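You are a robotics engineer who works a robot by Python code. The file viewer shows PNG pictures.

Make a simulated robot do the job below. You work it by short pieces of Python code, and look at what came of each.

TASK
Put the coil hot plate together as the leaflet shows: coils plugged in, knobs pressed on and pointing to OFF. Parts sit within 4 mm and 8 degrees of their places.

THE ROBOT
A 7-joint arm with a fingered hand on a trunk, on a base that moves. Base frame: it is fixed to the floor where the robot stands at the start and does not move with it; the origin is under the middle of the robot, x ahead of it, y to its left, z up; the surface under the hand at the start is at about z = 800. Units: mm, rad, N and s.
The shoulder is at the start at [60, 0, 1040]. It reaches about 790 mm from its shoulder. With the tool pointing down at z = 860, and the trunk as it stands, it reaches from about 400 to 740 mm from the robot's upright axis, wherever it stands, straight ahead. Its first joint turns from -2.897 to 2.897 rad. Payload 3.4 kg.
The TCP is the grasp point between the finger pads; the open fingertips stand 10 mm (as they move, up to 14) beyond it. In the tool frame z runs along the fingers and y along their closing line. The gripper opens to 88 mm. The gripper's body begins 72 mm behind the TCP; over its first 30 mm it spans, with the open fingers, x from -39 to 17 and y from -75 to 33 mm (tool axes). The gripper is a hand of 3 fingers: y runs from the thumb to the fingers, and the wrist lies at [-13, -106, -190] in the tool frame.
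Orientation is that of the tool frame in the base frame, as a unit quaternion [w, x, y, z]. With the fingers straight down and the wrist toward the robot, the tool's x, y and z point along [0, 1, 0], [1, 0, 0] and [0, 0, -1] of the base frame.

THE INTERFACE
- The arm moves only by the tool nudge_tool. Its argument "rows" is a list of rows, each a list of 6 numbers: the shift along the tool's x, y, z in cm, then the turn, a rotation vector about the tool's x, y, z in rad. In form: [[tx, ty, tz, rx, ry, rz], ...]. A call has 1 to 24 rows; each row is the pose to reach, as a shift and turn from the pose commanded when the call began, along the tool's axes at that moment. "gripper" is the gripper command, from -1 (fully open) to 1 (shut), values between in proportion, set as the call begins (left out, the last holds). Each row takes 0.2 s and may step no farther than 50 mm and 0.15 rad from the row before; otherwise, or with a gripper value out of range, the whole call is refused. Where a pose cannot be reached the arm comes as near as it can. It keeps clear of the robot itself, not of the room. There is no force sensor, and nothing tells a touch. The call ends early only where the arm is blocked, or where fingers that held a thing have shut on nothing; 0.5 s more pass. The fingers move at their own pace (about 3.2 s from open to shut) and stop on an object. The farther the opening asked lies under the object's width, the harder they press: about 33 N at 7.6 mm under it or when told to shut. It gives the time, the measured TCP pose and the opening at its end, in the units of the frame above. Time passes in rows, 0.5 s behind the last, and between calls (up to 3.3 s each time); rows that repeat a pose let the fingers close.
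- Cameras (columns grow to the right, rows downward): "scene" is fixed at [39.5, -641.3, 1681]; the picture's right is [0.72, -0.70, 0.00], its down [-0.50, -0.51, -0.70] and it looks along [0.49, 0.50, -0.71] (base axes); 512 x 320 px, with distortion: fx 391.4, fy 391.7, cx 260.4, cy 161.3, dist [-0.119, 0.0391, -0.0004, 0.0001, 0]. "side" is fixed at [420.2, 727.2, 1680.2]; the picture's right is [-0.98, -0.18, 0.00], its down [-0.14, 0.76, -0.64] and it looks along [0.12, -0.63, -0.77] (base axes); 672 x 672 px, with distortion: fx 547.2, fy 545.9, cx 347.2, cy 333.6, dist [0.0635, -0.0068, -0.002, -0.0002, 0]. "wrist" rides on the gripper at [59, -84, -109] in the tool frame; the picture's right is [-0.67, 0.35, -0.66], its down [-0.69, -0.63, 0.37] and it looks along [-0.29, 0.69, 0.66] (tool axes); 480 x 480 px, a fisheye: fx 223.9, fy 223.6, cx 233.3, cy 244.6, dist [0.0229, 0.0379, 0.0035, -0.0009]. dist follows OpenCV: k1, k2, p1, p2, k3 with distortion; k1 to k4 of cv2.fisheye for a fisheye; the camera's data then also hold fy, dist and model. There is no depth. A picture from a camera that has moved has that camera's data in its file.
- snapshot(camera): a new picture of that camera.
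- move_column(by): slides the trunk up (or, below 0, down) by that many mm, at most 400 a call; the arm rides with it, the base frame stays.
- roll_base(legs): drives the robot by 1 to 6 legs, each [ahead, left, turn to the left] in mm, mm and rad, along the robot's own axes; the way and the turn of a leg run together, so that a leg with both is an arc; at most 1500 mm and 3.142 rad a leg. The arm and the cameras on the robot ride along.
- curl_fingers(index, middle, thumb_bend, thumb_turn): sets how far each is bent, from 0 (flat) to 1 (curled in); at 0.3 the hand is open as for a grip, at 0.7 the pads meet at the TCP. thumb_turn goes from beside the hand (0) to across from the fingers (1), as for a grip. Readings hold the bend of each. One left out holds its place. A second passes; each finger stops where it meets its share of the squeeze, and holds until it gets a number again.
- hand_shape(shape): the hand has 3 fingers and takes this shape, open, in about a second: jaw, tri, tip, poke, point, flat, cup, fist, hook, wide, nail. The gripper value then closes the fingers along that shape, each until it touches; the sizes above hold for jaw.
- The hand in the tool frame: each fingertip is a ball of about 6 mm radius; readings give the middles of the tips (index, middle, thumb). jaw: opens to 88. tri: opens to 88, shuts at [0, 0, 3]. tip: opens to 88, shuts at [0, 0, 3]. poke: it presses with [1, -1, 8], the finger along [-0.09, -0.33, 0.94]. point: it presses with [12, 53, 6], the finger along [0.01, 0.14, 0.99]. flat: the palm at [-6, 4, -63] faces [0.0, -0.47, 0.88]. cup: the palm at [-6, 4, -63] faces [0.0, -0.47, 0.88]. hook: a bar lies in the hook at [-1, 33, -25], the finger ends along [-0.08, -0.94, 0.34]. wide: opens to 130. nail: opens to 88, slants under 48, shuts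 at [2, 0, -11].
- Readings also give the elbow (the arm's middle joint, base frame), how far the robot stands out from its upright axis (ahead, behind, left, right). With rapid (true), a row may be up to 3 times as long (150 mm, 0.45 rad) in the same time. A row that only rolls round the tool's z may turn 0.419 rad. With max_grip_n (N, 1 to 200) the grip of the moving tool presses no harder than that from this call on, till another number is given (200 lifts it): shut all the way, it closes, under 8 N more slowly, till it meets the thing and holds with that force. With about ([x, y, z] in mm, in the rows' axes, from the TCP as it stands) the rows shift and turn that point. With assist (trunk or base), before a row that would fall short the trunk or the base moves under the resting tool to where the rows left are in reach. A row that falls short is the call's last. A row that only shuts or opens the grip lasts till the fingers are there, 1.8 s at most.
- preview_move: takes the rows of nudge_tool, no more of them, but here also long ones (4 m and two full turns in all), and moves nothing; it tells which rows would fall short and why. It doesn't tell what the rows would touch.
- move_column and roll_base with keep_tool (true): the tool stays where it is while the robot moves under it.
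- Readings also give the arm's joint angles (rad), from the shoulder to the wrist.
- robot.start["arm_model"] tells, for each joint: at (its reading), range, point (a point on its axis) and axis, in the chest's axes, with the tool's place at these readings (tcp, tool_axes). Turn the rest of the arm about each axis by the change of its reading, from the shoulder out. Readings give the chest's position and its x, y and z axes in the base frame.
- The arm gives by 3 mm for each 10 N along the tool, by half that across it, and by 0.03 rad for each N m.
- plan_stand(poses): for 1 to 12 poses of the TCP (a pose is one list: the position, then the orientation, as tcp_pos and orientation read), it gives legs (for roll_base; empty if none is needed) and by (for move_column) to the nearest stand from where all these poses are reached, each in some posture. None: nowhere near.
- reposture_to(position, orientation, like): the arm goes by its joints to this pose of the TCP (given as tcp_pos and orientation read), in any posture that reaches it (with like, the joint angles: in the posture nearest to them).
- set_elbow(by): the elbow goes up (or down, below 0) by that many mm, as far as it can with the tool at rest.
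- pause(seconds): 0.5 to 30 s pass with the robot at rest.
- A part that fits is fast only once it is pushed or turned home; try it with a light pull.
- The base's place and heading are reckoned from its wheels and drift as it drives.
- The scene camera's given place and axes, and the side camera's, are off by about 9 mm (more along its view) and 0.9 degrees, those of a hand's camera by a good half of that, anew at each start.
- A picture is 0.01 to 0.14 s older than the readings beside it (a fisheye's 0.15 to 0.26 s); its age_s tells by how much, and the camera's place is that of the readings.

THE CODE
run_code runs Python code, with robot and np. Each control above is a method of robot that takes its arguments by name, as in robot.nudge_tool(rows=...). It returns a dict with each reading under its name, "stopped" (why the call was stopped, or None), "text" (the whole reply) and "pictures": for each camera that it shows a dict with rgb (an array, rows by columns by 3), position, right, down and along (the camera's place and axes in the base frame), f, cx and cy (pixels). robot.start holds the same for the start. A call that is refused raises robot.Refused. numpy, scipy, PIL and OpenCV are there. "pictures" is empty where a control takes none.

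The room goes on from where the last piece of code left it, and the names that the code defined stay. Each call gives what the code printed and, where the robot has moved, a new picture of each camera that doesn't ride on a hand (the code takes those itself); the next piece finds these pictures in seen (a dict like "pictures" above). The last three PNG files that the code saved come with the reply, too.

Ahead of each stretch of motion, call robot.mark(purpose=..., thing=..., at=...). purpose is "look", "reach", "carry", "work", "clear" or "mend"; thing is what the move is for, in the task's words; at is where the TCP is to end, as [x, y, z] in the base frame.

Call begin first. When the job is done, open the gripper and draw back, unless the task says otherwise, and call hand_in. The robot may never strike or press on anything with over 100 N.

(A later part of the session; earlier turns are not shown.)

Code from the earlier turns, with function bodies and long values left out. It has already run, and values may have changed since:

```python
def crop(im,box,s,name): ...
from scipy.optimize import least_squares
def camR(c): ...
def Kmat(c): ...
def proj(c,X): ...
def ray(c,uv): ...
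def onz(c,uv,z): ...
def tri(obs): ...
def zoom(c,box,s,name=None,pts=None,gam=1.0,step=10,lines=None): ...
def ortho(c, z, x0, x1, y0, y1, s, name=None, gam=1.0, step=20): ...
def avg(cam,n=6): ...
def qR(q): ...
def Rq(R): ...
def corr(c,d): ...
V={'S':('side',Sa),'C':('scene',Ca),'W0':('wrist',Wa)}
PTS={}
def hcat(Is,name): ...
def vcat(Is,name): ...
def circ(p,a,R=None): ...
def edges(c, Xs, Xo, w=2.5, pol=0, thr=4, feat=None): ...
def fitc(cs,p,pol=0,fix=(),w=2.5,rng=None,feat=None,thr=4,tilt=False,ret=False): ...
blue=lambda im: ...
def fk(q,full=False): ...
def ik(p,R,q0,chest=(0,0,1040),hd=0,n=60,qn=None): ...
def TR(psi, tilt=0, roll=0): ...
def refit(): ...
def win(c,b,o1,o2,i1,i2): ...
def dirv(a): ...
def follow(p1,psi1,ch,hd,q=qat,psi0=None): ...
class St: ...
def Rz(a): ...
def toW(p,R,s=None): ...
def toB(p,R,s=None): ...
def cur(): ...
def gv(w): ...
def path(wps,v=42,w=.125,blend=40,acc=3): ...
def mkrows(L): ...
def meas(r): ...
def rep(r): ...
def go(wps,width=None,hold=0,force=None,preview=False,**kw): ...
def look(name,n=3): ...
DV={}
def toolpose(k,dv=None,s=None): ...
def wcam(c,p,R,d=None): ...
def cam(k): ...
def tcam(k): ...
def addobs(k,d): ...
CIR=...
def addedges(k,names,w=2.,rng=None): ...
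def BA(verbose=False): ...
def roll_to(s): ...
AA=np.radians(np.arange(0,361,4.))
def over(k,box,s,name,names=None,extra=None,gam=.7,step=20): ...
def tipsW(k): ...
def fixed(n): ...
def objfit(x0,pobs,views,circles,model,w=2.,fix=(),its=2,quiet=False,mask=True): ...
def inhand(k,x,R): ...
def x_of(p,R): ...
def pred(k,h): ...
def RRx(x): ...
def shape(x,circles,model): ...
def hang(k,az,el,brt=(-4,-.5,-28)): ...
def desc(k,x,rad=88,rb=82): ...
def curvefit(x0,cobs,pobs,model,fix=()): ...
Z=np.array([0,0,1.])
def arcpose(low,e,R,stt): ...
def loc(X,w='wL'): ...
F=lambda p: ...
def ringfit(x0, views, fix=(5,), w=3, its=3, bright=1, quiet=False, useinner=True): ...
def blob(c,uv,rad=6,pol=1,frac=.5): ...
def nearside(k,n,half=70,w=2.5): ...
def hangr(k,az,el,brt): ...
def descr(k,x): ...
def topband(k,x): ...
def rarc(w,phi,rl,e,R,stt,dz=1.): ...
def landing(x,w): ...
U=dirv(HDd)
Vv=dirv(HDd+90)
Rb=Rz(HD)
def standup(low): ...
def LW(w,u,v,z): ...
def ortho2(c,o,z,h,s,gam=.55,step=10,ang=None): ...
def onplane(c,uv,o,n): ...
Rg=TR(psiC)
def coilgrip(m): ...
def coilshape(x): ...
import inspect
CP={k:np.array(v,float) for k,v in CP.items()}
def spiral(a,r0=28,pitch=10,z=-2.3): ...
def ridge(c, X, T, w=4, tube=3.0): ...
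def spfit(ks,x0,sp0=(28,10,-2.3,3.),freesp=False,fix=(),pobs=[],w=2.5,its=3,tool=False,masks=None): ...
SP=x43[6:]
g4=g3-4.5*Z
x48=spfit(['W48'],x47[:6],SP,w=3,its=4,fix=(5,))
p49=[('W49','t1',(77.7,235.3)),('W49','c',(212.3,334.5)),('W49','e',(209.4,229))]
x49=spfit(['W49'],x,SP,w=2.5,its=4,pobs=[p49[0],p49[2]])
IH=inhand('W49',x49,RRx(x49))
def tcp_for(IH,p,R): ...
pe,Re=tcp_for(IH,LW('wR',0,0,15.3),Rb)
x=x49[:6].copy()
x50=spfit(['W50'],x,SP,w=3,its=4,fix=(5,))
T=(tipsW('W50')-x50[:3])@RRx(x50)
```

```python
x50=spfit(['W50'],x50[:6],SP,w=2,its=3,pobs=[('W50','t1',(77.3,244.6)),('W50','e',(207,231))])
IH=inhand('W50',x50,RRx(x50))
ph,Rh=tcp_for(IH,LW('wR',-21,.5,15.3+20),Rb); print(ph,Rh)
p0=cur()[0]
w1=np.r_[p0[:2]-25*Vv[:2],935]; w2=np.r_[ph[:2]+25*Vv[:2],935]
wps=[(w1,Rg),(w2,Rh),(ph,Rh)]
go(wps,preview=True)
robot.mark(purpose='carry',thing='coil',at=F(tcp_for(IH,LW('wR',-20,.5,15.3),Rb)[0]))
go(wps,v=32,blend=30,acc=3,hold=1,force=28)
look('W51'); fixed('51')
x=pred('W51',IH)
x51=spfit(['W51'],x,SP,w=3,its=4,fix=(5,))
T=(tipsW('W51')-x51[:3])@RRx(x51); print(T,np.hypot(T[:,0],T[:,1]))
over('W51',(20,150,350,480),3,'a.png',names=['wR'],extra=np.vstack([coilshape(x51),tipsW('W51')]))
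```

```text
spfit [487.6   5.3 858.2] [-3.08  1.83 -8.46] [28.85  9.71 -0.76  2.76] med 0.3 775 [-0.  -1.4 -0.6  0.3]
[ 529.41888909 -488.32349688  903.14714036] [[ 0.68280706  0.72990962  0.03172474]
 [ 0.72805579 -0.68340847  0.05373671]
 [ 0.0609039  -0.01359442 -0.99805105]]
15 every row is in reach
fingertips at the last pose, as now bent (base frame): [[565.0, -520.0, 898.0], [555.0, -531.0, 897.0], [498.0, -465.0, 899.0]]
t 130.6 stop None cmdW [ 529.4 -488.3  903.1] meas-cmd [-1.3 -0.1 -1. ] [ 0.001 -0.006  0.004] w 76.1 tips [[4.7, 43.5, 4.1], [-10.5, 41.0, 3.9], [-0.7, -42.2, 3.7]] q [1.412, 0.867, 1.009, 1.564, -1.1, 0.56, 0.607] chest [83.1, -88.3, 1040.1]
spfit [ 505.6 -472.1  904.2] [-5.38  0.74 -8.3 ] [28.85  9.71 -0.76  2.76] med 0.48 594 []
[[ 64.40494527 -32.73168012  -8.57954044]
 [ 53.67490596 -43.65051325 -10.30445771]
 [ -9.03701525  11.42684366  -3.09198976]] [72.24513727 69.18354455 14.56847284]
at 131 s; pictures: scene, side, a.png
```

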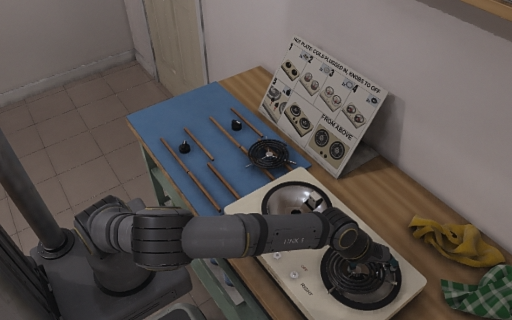

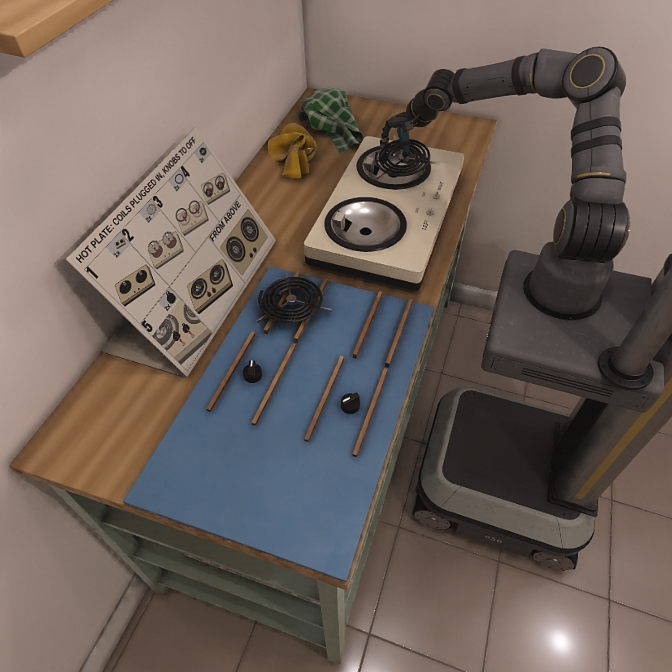

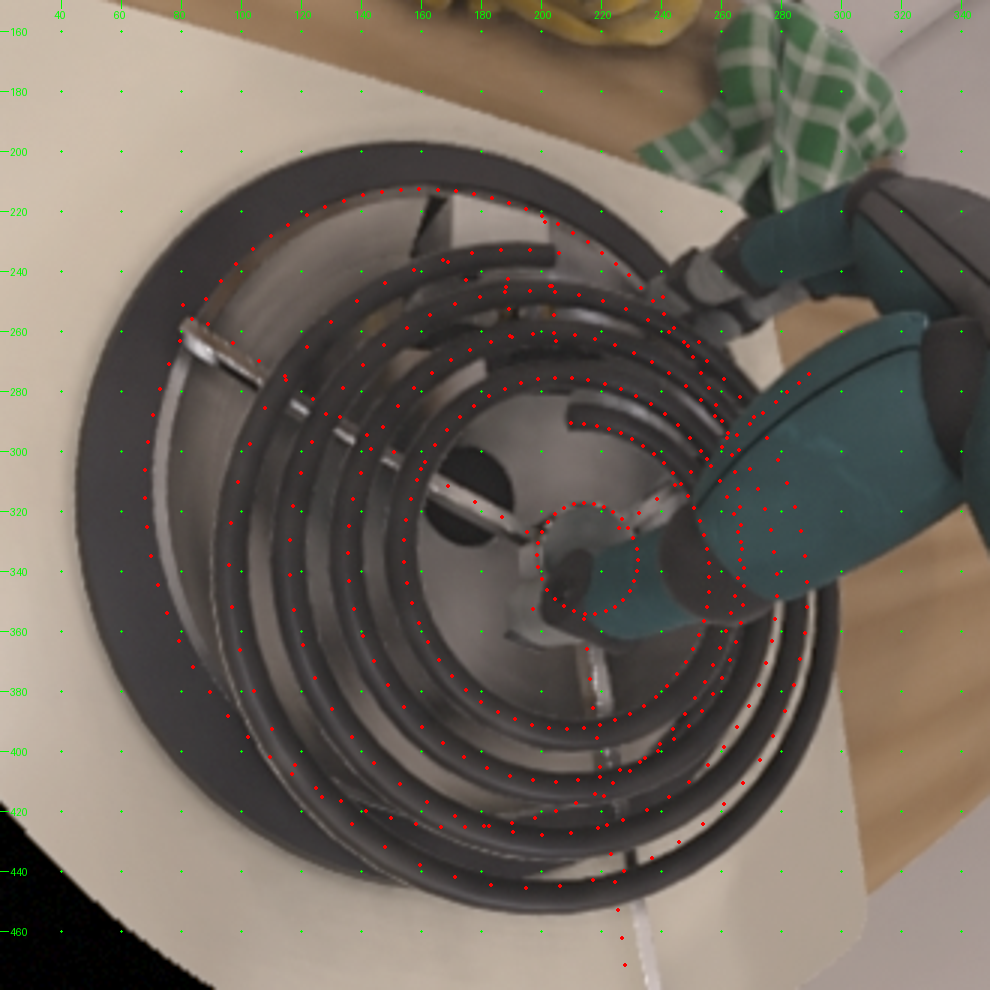

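```python
src=inspect.getsource(spfit).replace("feat=lambda im:(im[...,2]-im[...,0]*.6)","feat=FEAT").replace("masks=None","lobs=[]").replace("            for k,sg,aa,e,n in E:","""            for k,n,uv in lobs:
                L=proj(cs[k],q[:3]+(np.outer(np.linspace(.1,1.1,200),CP[n]*[1,1,0])-5*Z)@R.T); i=min(np.linalg.norm(L-uv,axis=1).argmin(),198); t=L[i+1]-L[i]; t/=np.linalg.norm(t); r.append([3*((uv-L[i])[0]*t[1]-(uv-L[i])[1]*t[0])]*4)
            for k,sg,aa,e,n in E:""")
exec(src); SPSRC=src
FEAT=lambda im:im.mean(2)
c=cam('W51')
zoom(c,(60,190,310,480),3.6,'a.png',gam=.6,step=10)
zoom(c,(150,200,250,300),9,'b.png',gam=.6,step=10)
hcat([zoom(cam('S51'),(345,120,445,200),6,gam=.5),zoom(cam('C51'),(310,225,410,320),6,gam=.5)],'c.png')
```

```text
at 131 s; pictures: a.png, b.png, c.png
```

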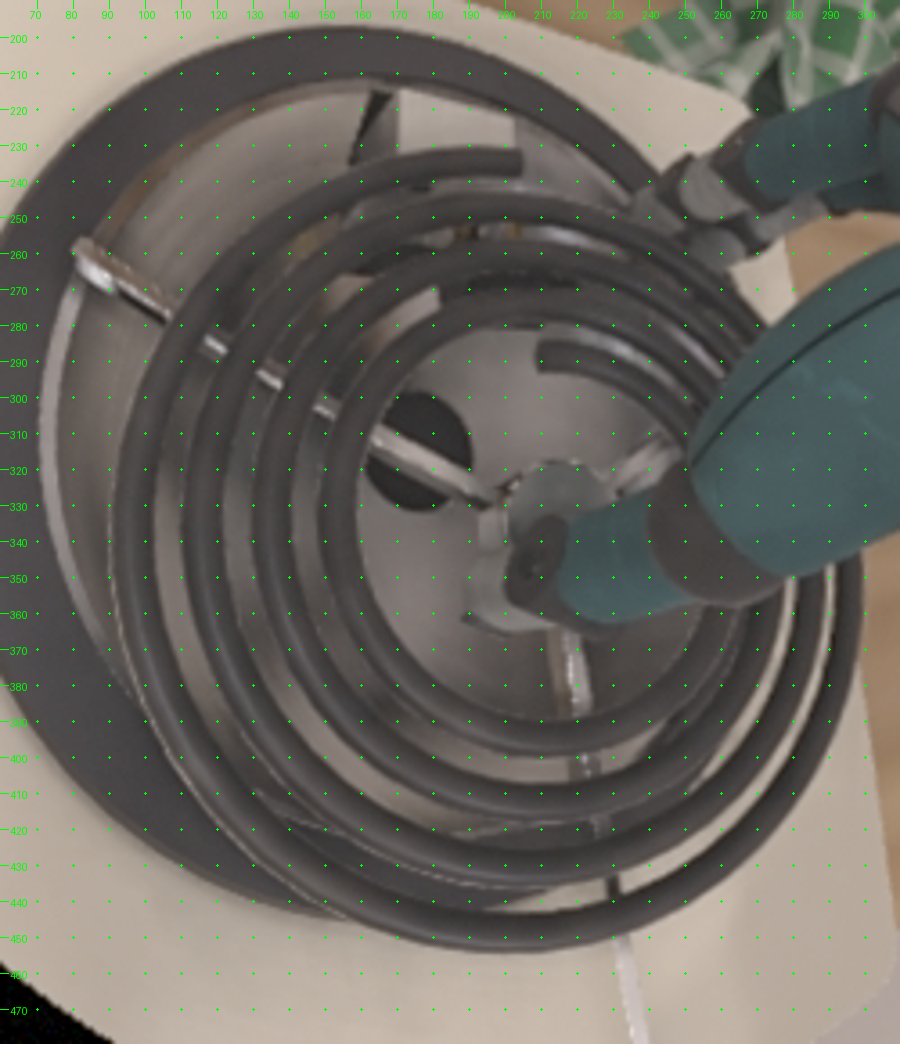

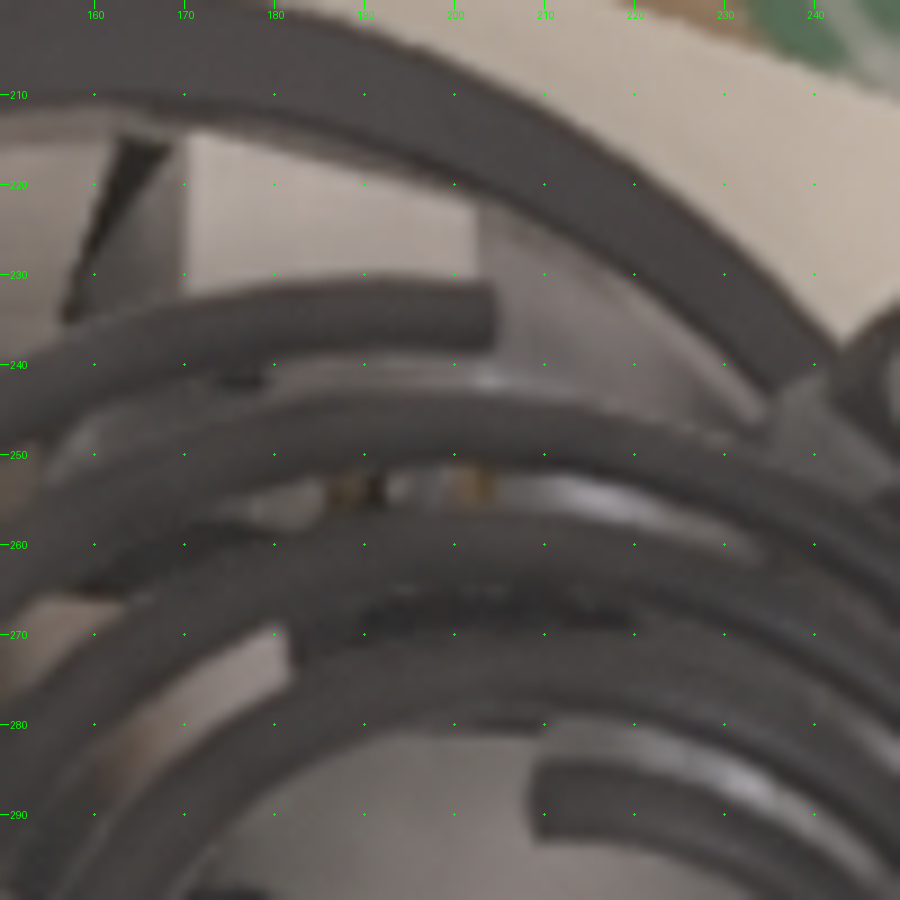

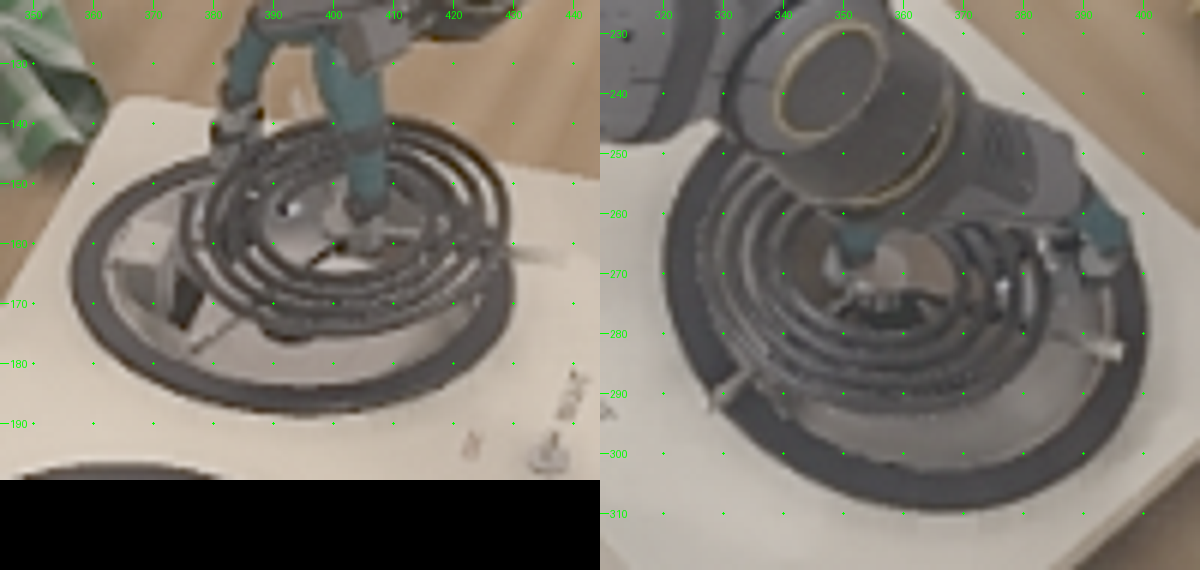

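```python
print({k:v.round(1) for k,v in CIR.items()})
PTS['sR4']=PTS['sR1']+PTS['sR3']-PTS['sR2']
RING={'wR':np.r_[LW('wR',0,-.3,4.2),94],'wL':np.r_[LW('wL',-.1,-.8,4.5),94]}
def viewfix(k,circs,pobs={},w=3.,sig=(1.5,.005)):
    a=np.radians(np.arange(0,360,3.)); dv=DV.get(k,np.zeros(6)).copy()
    cc=lambda d:wcam(V[k][1],*toolpose(k,d))
    for it in range(3):
        c=cc(dv); E=[]
        for C,pol,rg in circs:
            e,n,ok=edges(c,circ(C,a),circ(C+[0,0,0,1],a),w if it==0 else 1.8,pol,8); ok&=((np.degrees(a)-rg[0])%360<=rg[1]-rg[0]); E.append((C,a[ok],e[ok],n[ok]))
        def f(d):
            c=cc(d); r=[d/np.repeat(sig,3)]+[(proj(c,PTS[n])-uv)/.5 for n,uv in pobs.items()]+[((proj(c,circ(C,aa))-e)*n).sum(1)/.8 for C,aa,e,n in E if len(aa)]
            return np.concatenate(r)
        s=least_squares(f,dv,loss='soft_l1',x_scale=np.repeat(sig,3)); dv=s.x
    DV[k]=dv; print('dv',dv[:3].round(1),dv[3:].round(4),'pts',(s.fun[6:6+2*len(pobs)]*.5).round(1),'med',(np.median(abs(s.fun[6+2*len(pobs):]))*.8).round(2),[len(e[1]) for e in E])
viewfix('W51',[(RING['wR'],1,(-30,150)),(RING['wR']-[0,0,0,15],-1,(-30,110)),(CIR['hR'],1,(0,360))],{'sR4':(170.3,214),'sR3':(202.5,222.8)})
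CP['s']=spiral(np.array([0.]),*SP[:3])[0]
p51=[('W51','t1',(81,257.5)),('W51','e',(204.7,235)),('W51','s',(208.2,288.7)),('W51','c',(215.5,336)),('S51','t1',(376,178)),('S51','t0',(439,162.5)),('C51','t0',(327.5,291.7)),('C51','t2',(396.2,283))]
x,_=objfit(x51[:6],p51,[],[],CP,its=1)
x51=spfit(['W51','S51','C51'],x,SP,w=1.6,its=3,pobs=p51[:3]+p51[4:],lobs=[('W51','t0',np.array([237.2,474]))])
print(loc(x51[:3],'wR'))
T=(tipsW('W51')-x51[:3])@RRx(x51); print(T,np.hypot(T[:,0],T[:,1]))
over('W51',(20,150,350,480),3,'a.png',names=[],extra=np.vstack([coilshape(x51),tipsW('W51'),circ(RING['wR'],AA)]))
hcat([over('S51',(345,120,445,200),6,None,names=[],extra=coilshape(x51)),over('C51',(310,225,410,320),6,None,names=[],extra=coilshape(x51))],'c.png')
```

```text
{'bA': array([552.9, 395.4, 834.9,  88. ]), 'bB': array([733.7, 369.7, 834.9,  87.9]), 'bAi': array([552.9, 395.6, 835.2,  76.2]), 'bBi': array([733.4, 369.8, 835.2,  76.3]), 'wL': array([ 560.5, -243. ,  870.7,   80. ]), 'wR': array([ 526.7, -474.4,  870.7,   80. ]), 'rA': array([518.7, 198.3, 818.1,  93.9]), 'rB': array([708.3, 170.5, 818.1,  93.9]), 'bC': array([679.2, 360.2, 835.4,  88. ]), 'rAi': array([519.2, 198.4, 822. ,  78.7]), 'rBi': array([708.5, 171.1, 822. ,  78.8]), 'fL': array([ 560.5, -241.7,  873.1,   76.1]), 'hL': array([ 560.4, -241.8,  849. ,   13.6]), 'fR': array([ 525.6, -474.1,  872.9,   76.4]), 'hR': array([ 525.8, -474.3,  848. ,   13.6]), 'hL2': array([ 559.3, -243.6,  849. ,   13.5])}
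dv [-1.9 -0.1 -0.2] [ 0.0218 -0.0268  0.017 ] pts [-0.7  0.6 -0.7  1. ] med 0.22 [61, 33, 84]
pos [ 503.3 -470.2  906.3] tilt/yaw deg [-10.28   3.91  -8.36] med 0.22 16 pts [ 0.   0.  -0.  -0.   1.6  0.1 -0.  -0.2  0.7 -1.   0.4  0.1 -2.  -0.1 -0.  -1.5]
spfit [ 503.8 -472.2  904.6] [-7.26  3.62 -6.47] [28.85  9.71 -0.76  2.76] med 0.39 2588 [-1.3  1.2 -2.1  0.4  1.2 -0.   1.4 -1.6  0.5 -0.7 -0.3  1.6  0.5 -0.7]
[-23.   -1.1  33.9]
[[ 64.03857399 -33.63225216  -6.97604625]
 [ 53.2780506  -44.19111649 -10.14645954]
 [ -8.82237889  11.72909261  -4.24841986]] [72.3330308  69.21997871 14.67671566]
at 131 s; pictures: a.png, c.png
```

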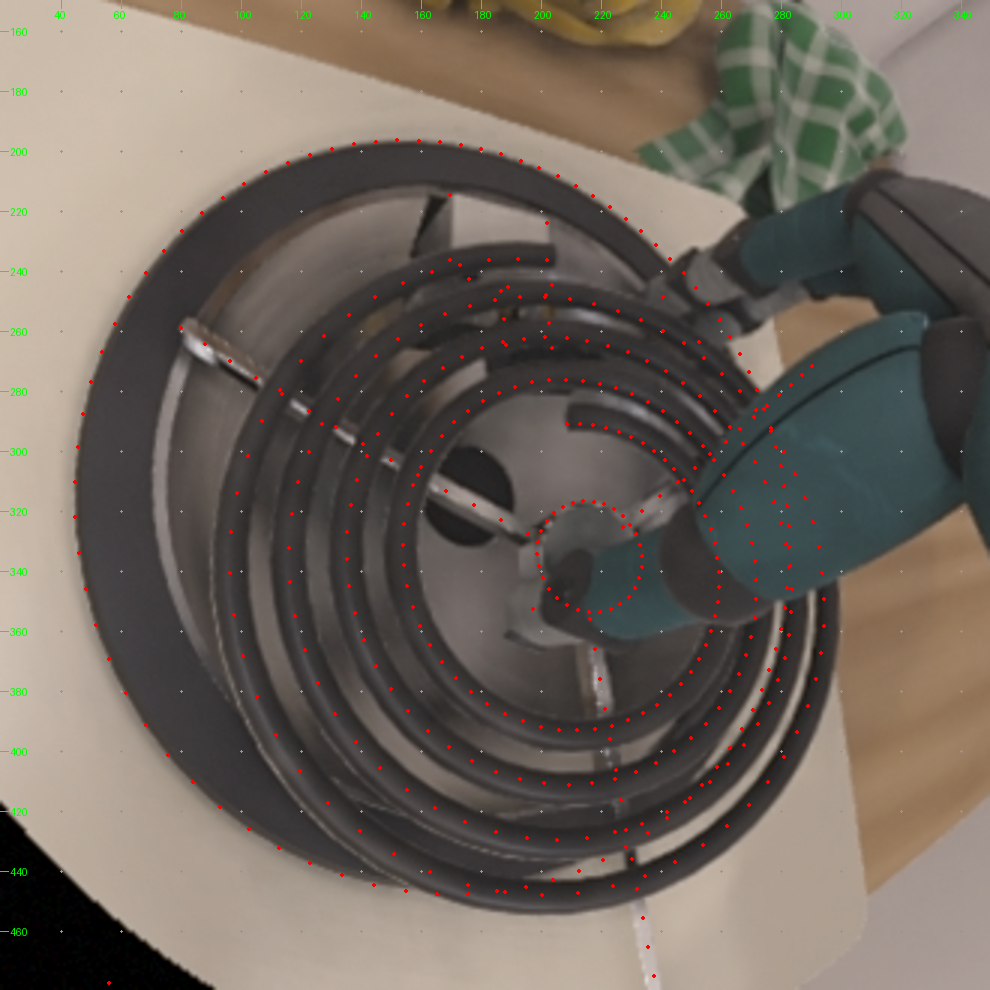

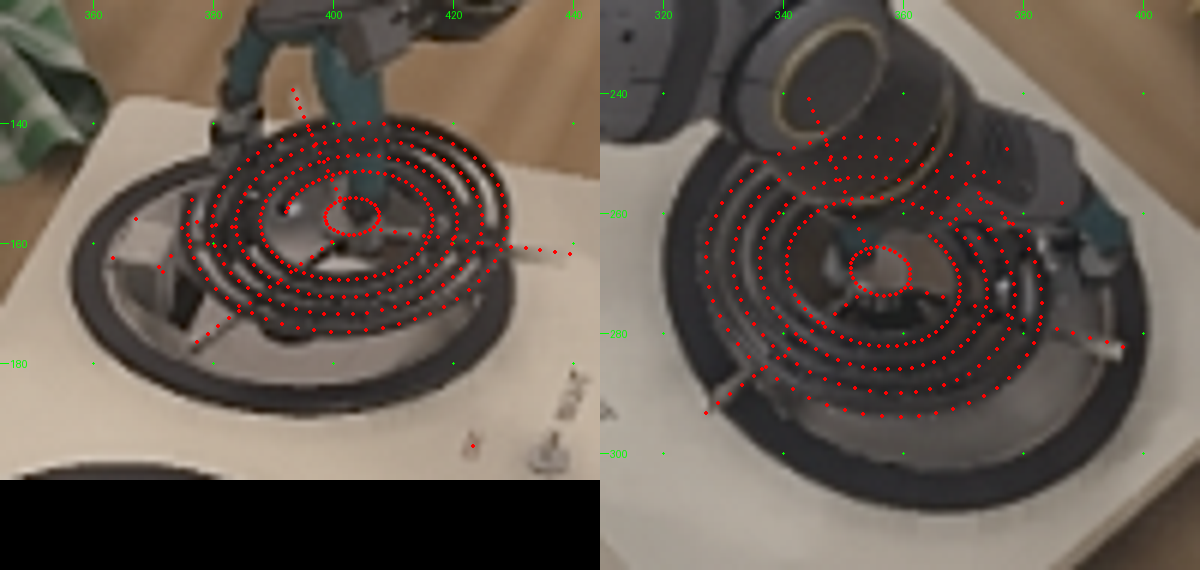

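```python
RO={'wR':np.r_[LW('wR',0,-.3,.3),93.9],'wL':np.r_[LW('wL',-.1,-.8,.6),93.9]}; RI={k:v+[0,0,3.9,-15.2] for k,v in RO.items()}
DV['W51']=np.zeros(6)
viewfix('W51',[(RO['wR'],1,(-30,150)),(RI['wR'],-1,(-30,110)),(CIR['hR'],1,(0,360))],{'sR4':(170.3,214),'sR3':(202.5,222.8)})
x,_=objfit(x51[:6],p51,[],[],CP,its=1)
x51=spfit(['W51'],x,SP,w=2,its=5,pobs=p51[:3]+p51[4:],lobs=[('W51','t0',np.array([237.2,474]))])
print(loc(x51[:3],'wR'))
T=(tipsW('W51')-x51[:3])@RRx(x51); print(T,np.hypot(T[:,0],T[:,1]))
over('W51',(20,150,350,480),3,'a.png',names=[],extra=np.vstack([coilshape(x51),tipsW('W51'),circ(RO['wR'],AA)]))
hcat([over('S51',(345,120,445,200),6,None,names=[],extra=coilshape(x51)),over('C51',(310,225,410,320),6,None,names=[],extra=coilshape(x51))],'c.png')
```

```text
dv [-0.2  0.3 -1.7] [0.0025 0.0041 0.0012] pts [-0.1 -1.1  0.2 -0.5] med 0.2 [61, 25, 85]
pos [ 505.2 -470.8  903.5] tilt/yaw deg [-9.78  4.28 -8.42] med 0.43 16 pts [-0.   0.  -0.   0.   1.6  0.6  0.  -0.1 -0.1 -0.4 -0.5  0.6 -1.3 -0.1  0.3 -1. ]
spfit [ 505.7 -471.6  904.1] [-7.53  5.41 -8.16] [28.85  9.71 -0.76  2.76] med 0.3 839 [-0.1 -1.3 -0.4  0.3  2.2 -0.1 -0.1 -1.1 -0.5 -0.7 -0.7 -0.6  0.4 -0.2]
[-21.2  -0.3  33.4]
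[[ 64.6432523  -32.67079757  -7.19362255]
 [ 54.0368562  -43.42193331 -10.23458327]
 [ -8.8961243   11.59425518  -4.66870771]] [72.43018074 69.32132514 14.61395842]
at 131 s; pictures: a.png, c.png
```

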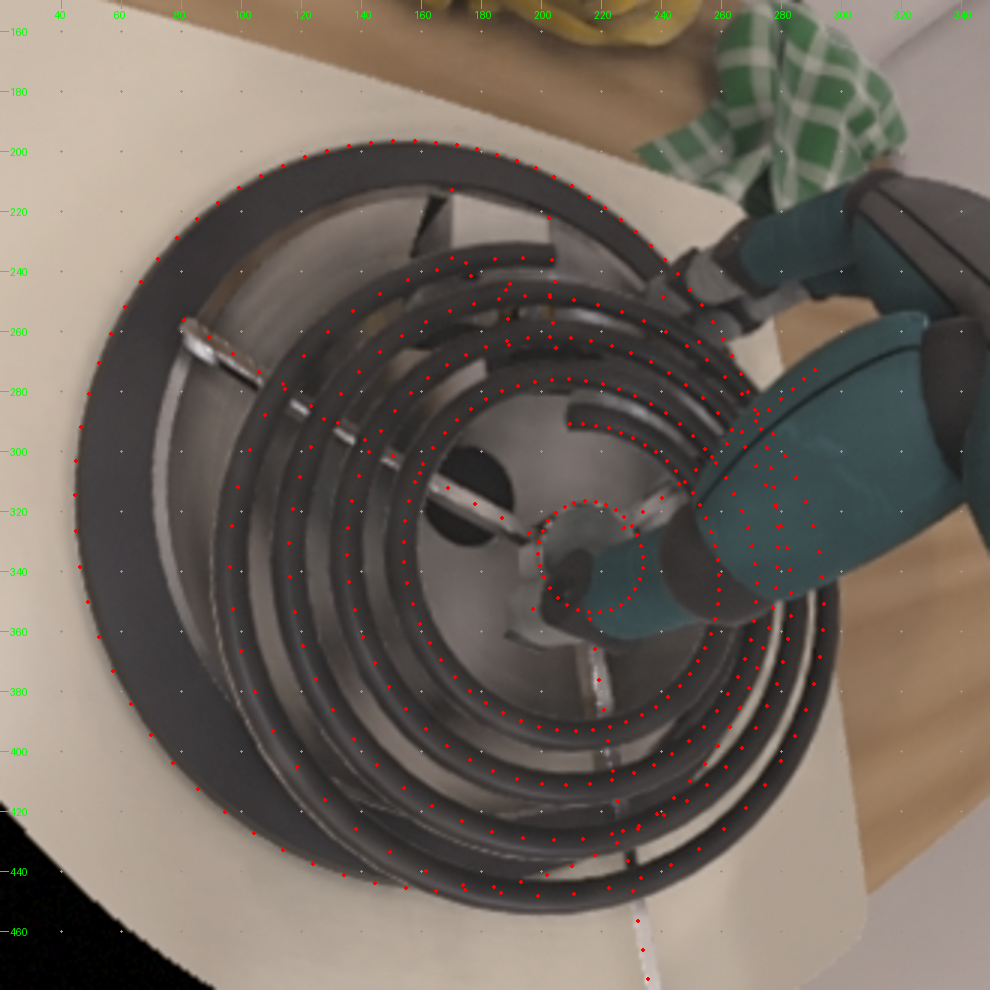

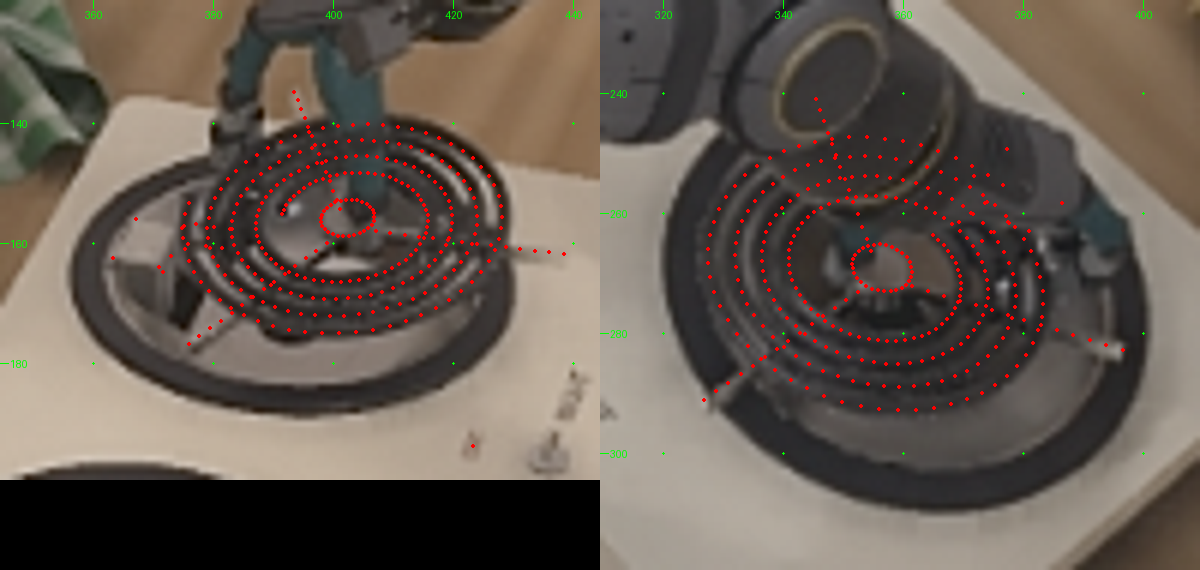

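```python
IH=inhand('W51',x51,RRx(x51))
def cmd_for(k,IH,p,R):
    pt,Rt=tcp_for(IH,p,R); pa,Ra=toolpose(k); pc,Rc=toolpose(k,np.zeros(6))
    return pt-(pa-pc),Rc@Ra.T@Rt
w1=cmd_for('W51',IH,LW('wR',-18.5,.5,25),Rb); w2=cmd_for('W51',IH,LW('wR',-18.5,.5,14.6),Rb)
go([w1,w2],preview=True)
robot.mark(purpose='carry',thing='coil',at=F(w2[0]))
go([w1,w2],v=7,w=.06,blend=4,acc=1,hold=1)
look('W52'); fixed('52'); DV['W52']=DV['W51'].copy()
viewfix('W52',[(RO['wR'],1,(-20,150)),(RI['wR'],-1,(-10,110)),(CIR['hR'],1,(0,360))])
x=pred('W52',IH)
x52=spfit(['W52'],x,SP,w=3,its=5,fix=(5,))
print(loc(x52[:3],'wR'))
T=(tipsW('W52')-x52[:3])@RRx(x52); print(T,np.hypot(T[:,0],T[:,1]))
over('W52',(20,150,350,480),3,'a.png',names=[],extra=np.vstack([coilshape(x52),tipsW('W52'),circ(RO['wR'],AA)]))
hcat([over('S52',(345,120,445,200),6,None,names=[],extra=coilshape(x52)),over('C52',(310,225,410,320),6,None,names=[],extra=coilshape(x52))],'c.png')
zoom(cam('W52'),(150,195,260,305),9,'b.png',gam=.6,step=10)
```

```text
3 every row is in reach
fingertips at the last pose, as now bent (base frame): [[569.0, -519.0, 879.0], [557.0, -528.0, 876.0], [502.0, -465.0, 881.0]]
t 131.9 stop None cmdW [ 532.4 -487.7  884.4] meas-cmd [-0.5 -0.9 -0.6] [ 0.002 -0.004 -0.   ] w 75.8 tips [[4.7, 43.5, 4.1], [-10.5, 41.0, 3.9], [-0.7, -42.2, 3.7]] q [1.477, 1.0, 1.07, 1.517, -0.998, 0.541, 0.494] chest [83.1, -88.4, 1040.1]
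dv [0.2 0.2 2.6] [-0.0041  0.0101  0.0002] pts [] med 0.28 [57, 21, 82]
spfit [ 509.  -471.1  889.5] [-1.12  0.71 -8.36] [28.85  9.71 -0.76  2.76] med 0.3 802 []
[-18.    0.6  18.8]
[[ 64.62594219 -32.75218781  -7.31395172]
 [ 54.03085406 -43.45783363 -10.54864724]
 [ -8.92435998  11.47077553  -4.39975136]] [72.45148867 69.33914114 14.53350929]
at 132 s; pictures: scene, side, a.png, c.png, b.png
```

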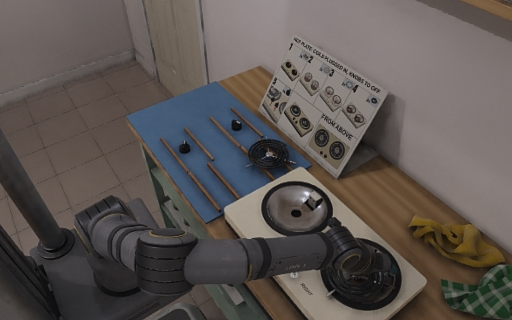

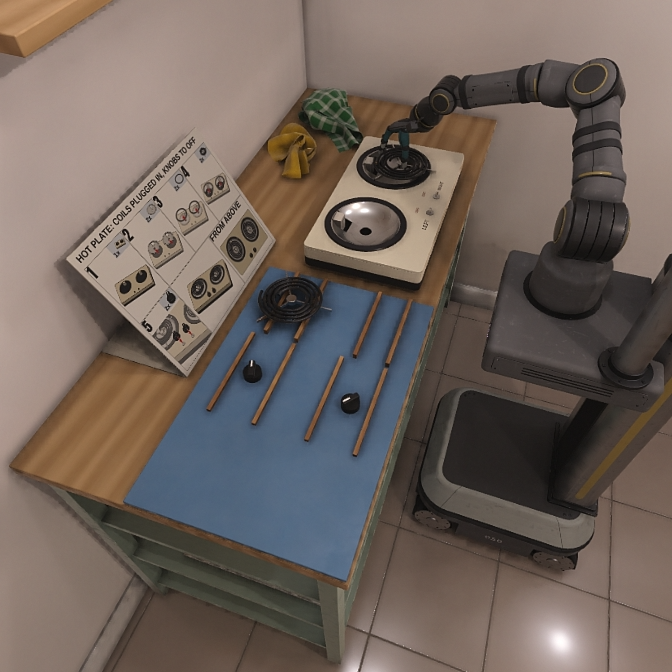

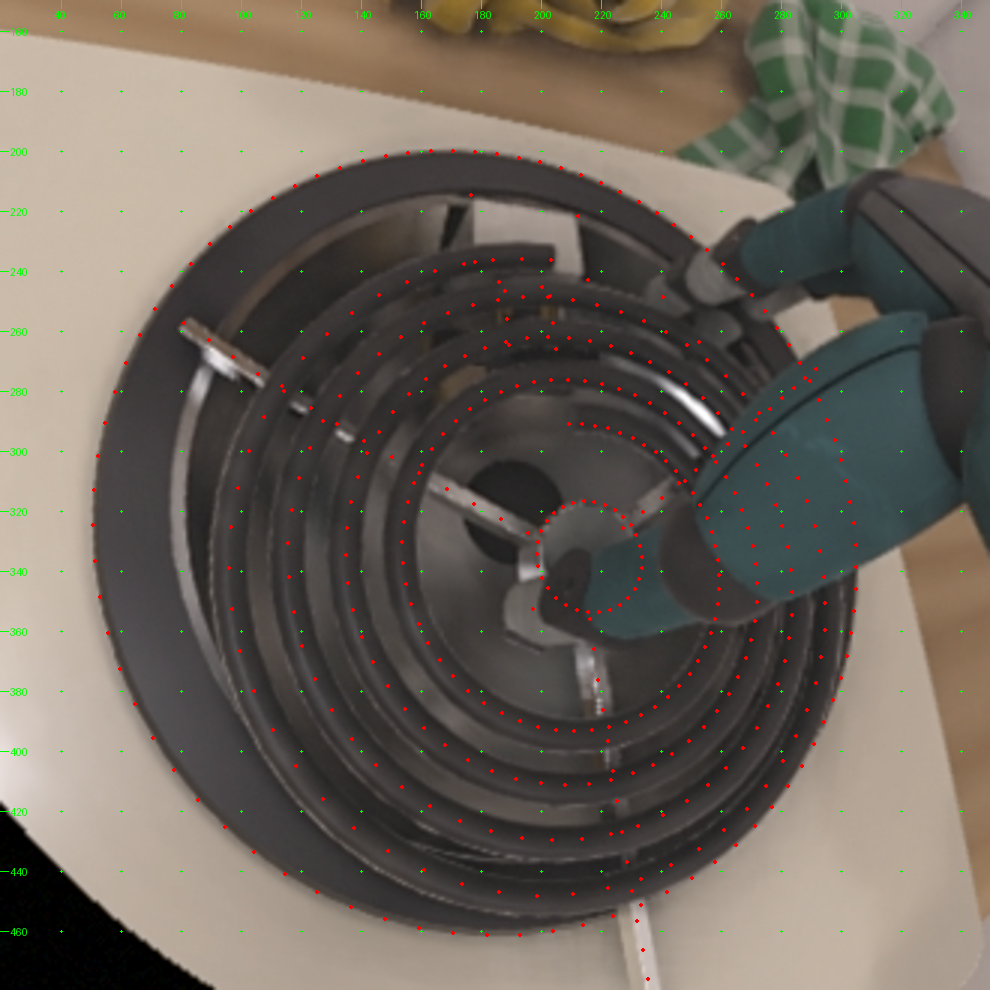

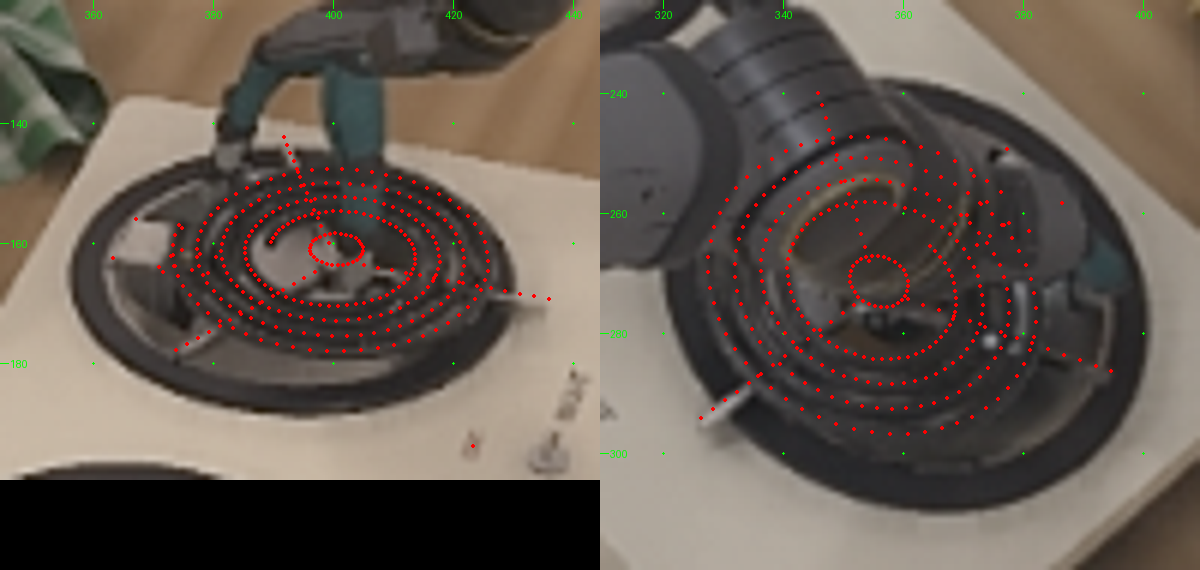

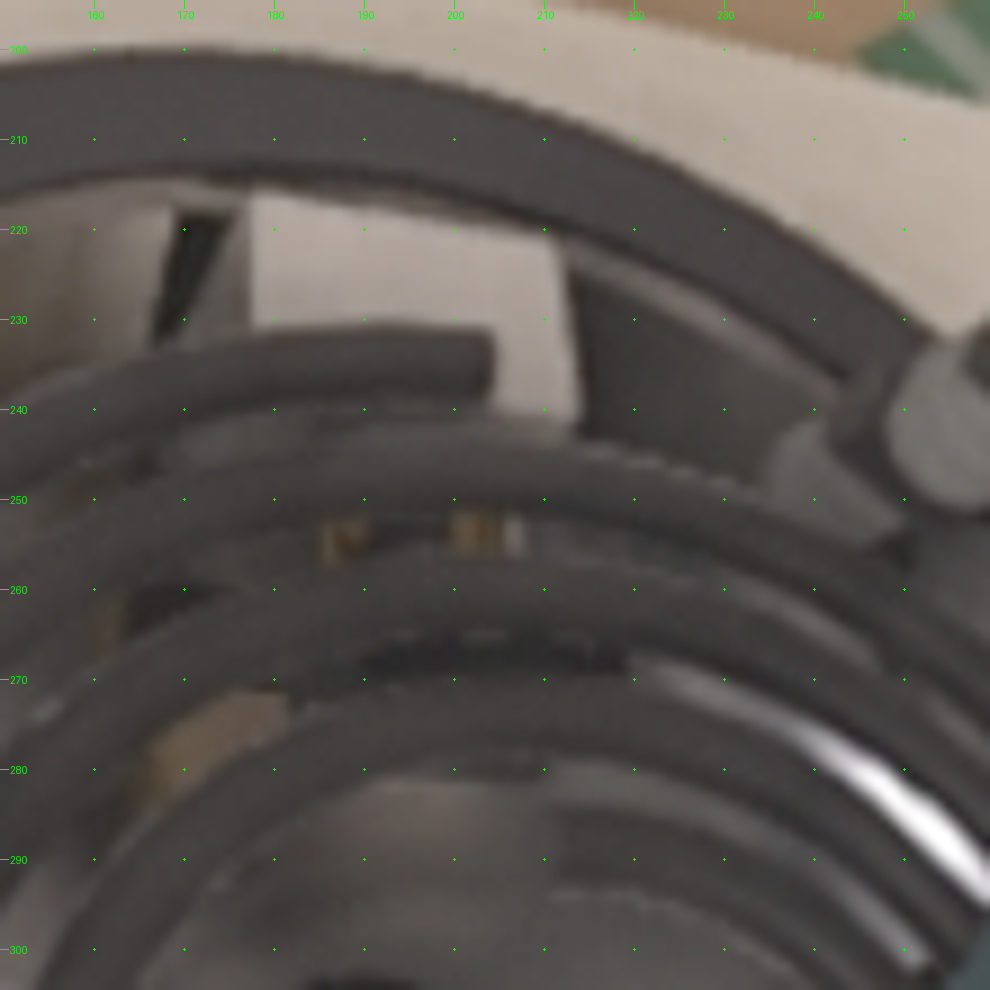

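```python
DV['W52']=DV['W51'].copy()
viewfix('W52',[(RO['wR'],1,(-20,165)),(RI['wR'],-1,(-10,110)),(CIR['hR'],1,(0,360))],{'sR4':(177.3,215.7),'sR3':(211.5,221)},sig=(1.5,.002))
x52=spfit(['W52'],pred('W52',IH),SP,w=2,its=3,fix=(5,)); print(loc(x52[:3],'wR'))
tp=np.array([x52[:3]+RRx(x52)@CP[n] for n in ('t0','t1','t2','c','e')]); print(loc(tp,'wR'))
for k,b,n in(('S52',(350,130,445,195),'a.png'),('C52',(315,235,410,315),'b.png')):
    zoom(cam(k),b,10,n,pts=proj(cam(k),np.vstack([tp,circ(RO['wR'],AA[::4])])),gam=.55,step=5)
print(fitc([cam('S52')],RO['wR'],1,fix=(2,3))[:2]-RO['wR'][:2],fitc([cam('C52')],RO['wR'],1,fix=(2,3))[:2]-RO['wR'][:2])
```

```text
dv [-0.1  0.1  2.5] [-0.0012  0.003   0.0002] pts [-0.9 -1.1  0.3  0.5] med 0.28 [62, 23, 83]
spfit [ 508.6 -471.2  889.3] [-1.01  0.28 -8.36] [28.85  9.71 -0.76  2.76] med 0.29 801 []
[-18.4   0.5  18.5]
[[-108.4    0.5   13.7]
 [  26.7   78.3   12. ]
 [  26.6  -77.5   14.8]
 [ -18.4    0.5   18.5]
 [  49.4    0.4   17.6]]
[ 526.64 -475.24  871.03   93.9 ] med 0.2 [117]
[ 527.05 -474.72  871.03   93.9 ] med 0.15 [98]
[-0.04347092 -0.57737882] [ 0.3641253  -0.05512484]
at 132 s; pictures: a.png, b.png
```

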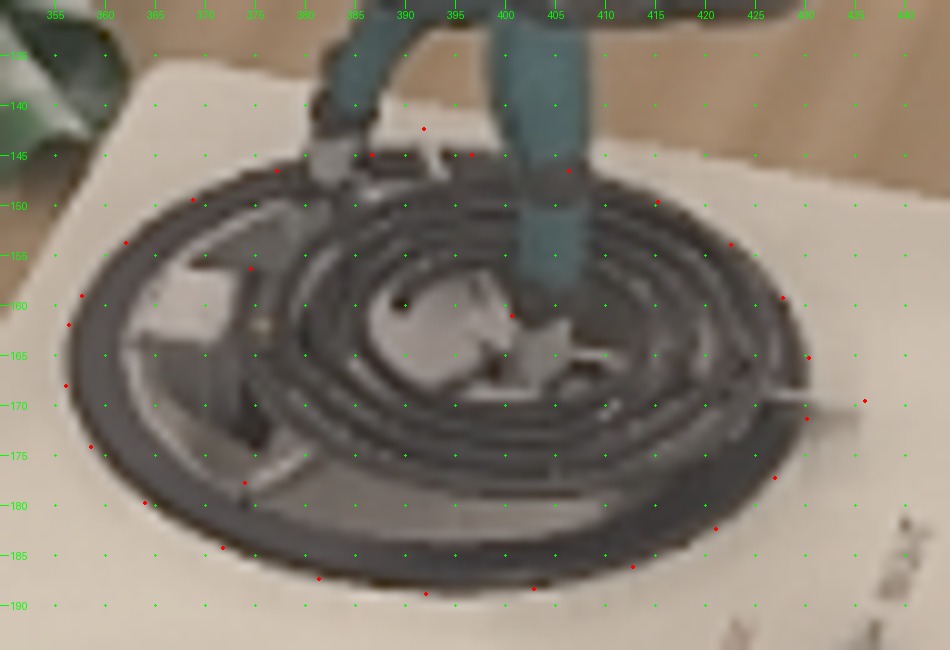

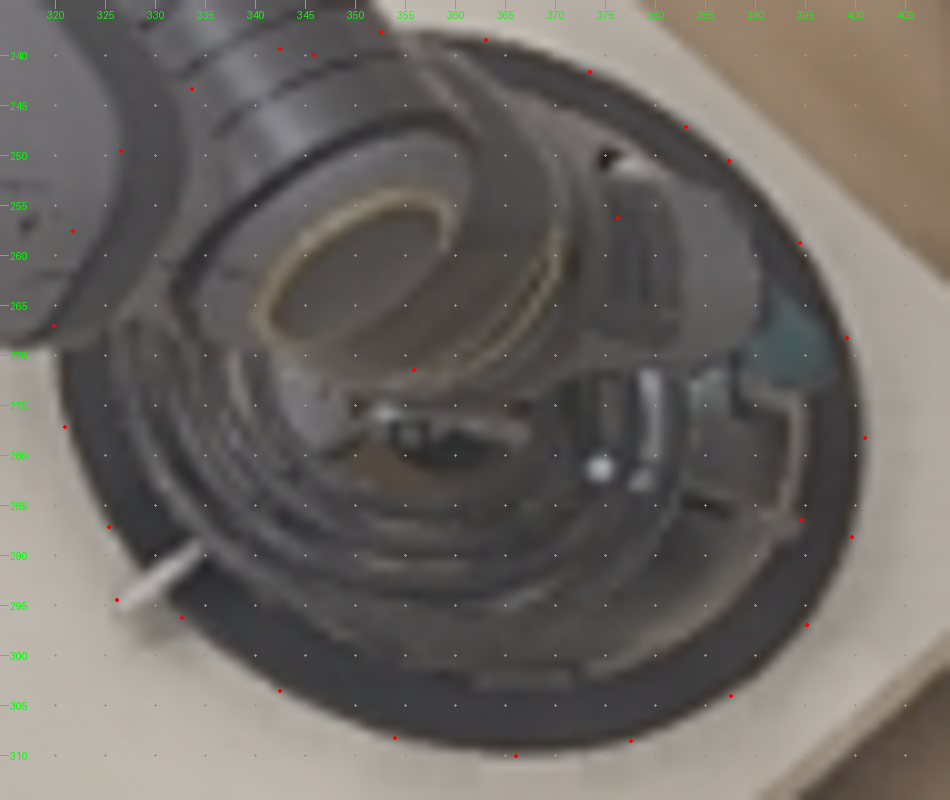

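```python
p,R=cur()
w3=(p-2.5*Z+1.5*U,R)
robot.mark(purpose='carry',thing='coil',at=F(w3[0]))
go([w3],v=4,acc=1,hold=1)
look('W53'); fixed('53'); DV['W53']=DV['W52'].copy()
def state(k,w,IH,prev,circs=None,pobs={},show=True):
    DV[k]=DV[prev].copy()
    viewfix(k,circs or [(RO[w],1,(-20,165)),(RI[w],-1,(-10,110)),(CIR['hR' if w=='wR' else 'hL2'],1,(0,360))],pobs,sig=(1.5,.003),w=4)
    x=spfit([k],pred(k,IH),SP,w=2.5,its=4,fix=(5,))
    R=RRx(x); print('c,t0,t1,t2,prongs',loc([x[:3]+R@q for q in (CP['c'],CP['t0'],CP['t1'],CP['t2'],[68,6,-18.3],[68,-6,-18.3])],w).tolist())
    print(((tipsW(k)-x[:3])@R).round(1).tolist())
    if show: over(k,(20,150,350,480),3,'a.png',names=[],extra=np.vstack([coilshape(x),tipsW(k),circ(RO[w],AA)]))
    return x
x53=state('W53','wR',IH,'W52')
zoom(cam('W53'),(150,195,260,305),9,'b.png',gam=.6,step=10)
```

```text
t 132.3 stop None cmdW [ 533.9 -487.9  881.9] meas-cmd [-2.  -2.2  0.5] [ 0.002 -0.004  0.001] w 76.2 tips [[4.7, 43.5, 4.1], [-10.5, 41.0, 3.9], [-0.7, -42.2, 3.7]] q [1.471, 1.005, 1.068, 1.51, -0.997, 0.545, 0.492] chest [82.8, -88.2, 1040.2]
dv [-1.2  0.1  1.4] [-0.0006  0.0051  0.0001] pts [] med 0.23 [62, 17, 82]
spfit [ 509.  -471.3  885.8] [-0.65  0.07 -8.36] [28.85  9.71 -0.76  2.76] med 0.3 794 []
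c,t0,t1,t2,prongs [[-18.0, 0.5, 15.0], [-108.0, 0.5, 10.0], [27.1, 78.3, 9.2], [27.0, -77.5, 11.0], [50.1, 6.2, -3.3], [50.0, -5.8, -3.2]]
[[64.6, -32.8, -7.5], [54.0, -43.5, -10.6], [-8.9, 11.5, -4.5]]
at 132 s; pictures: scene, side, a.png, b.png
```

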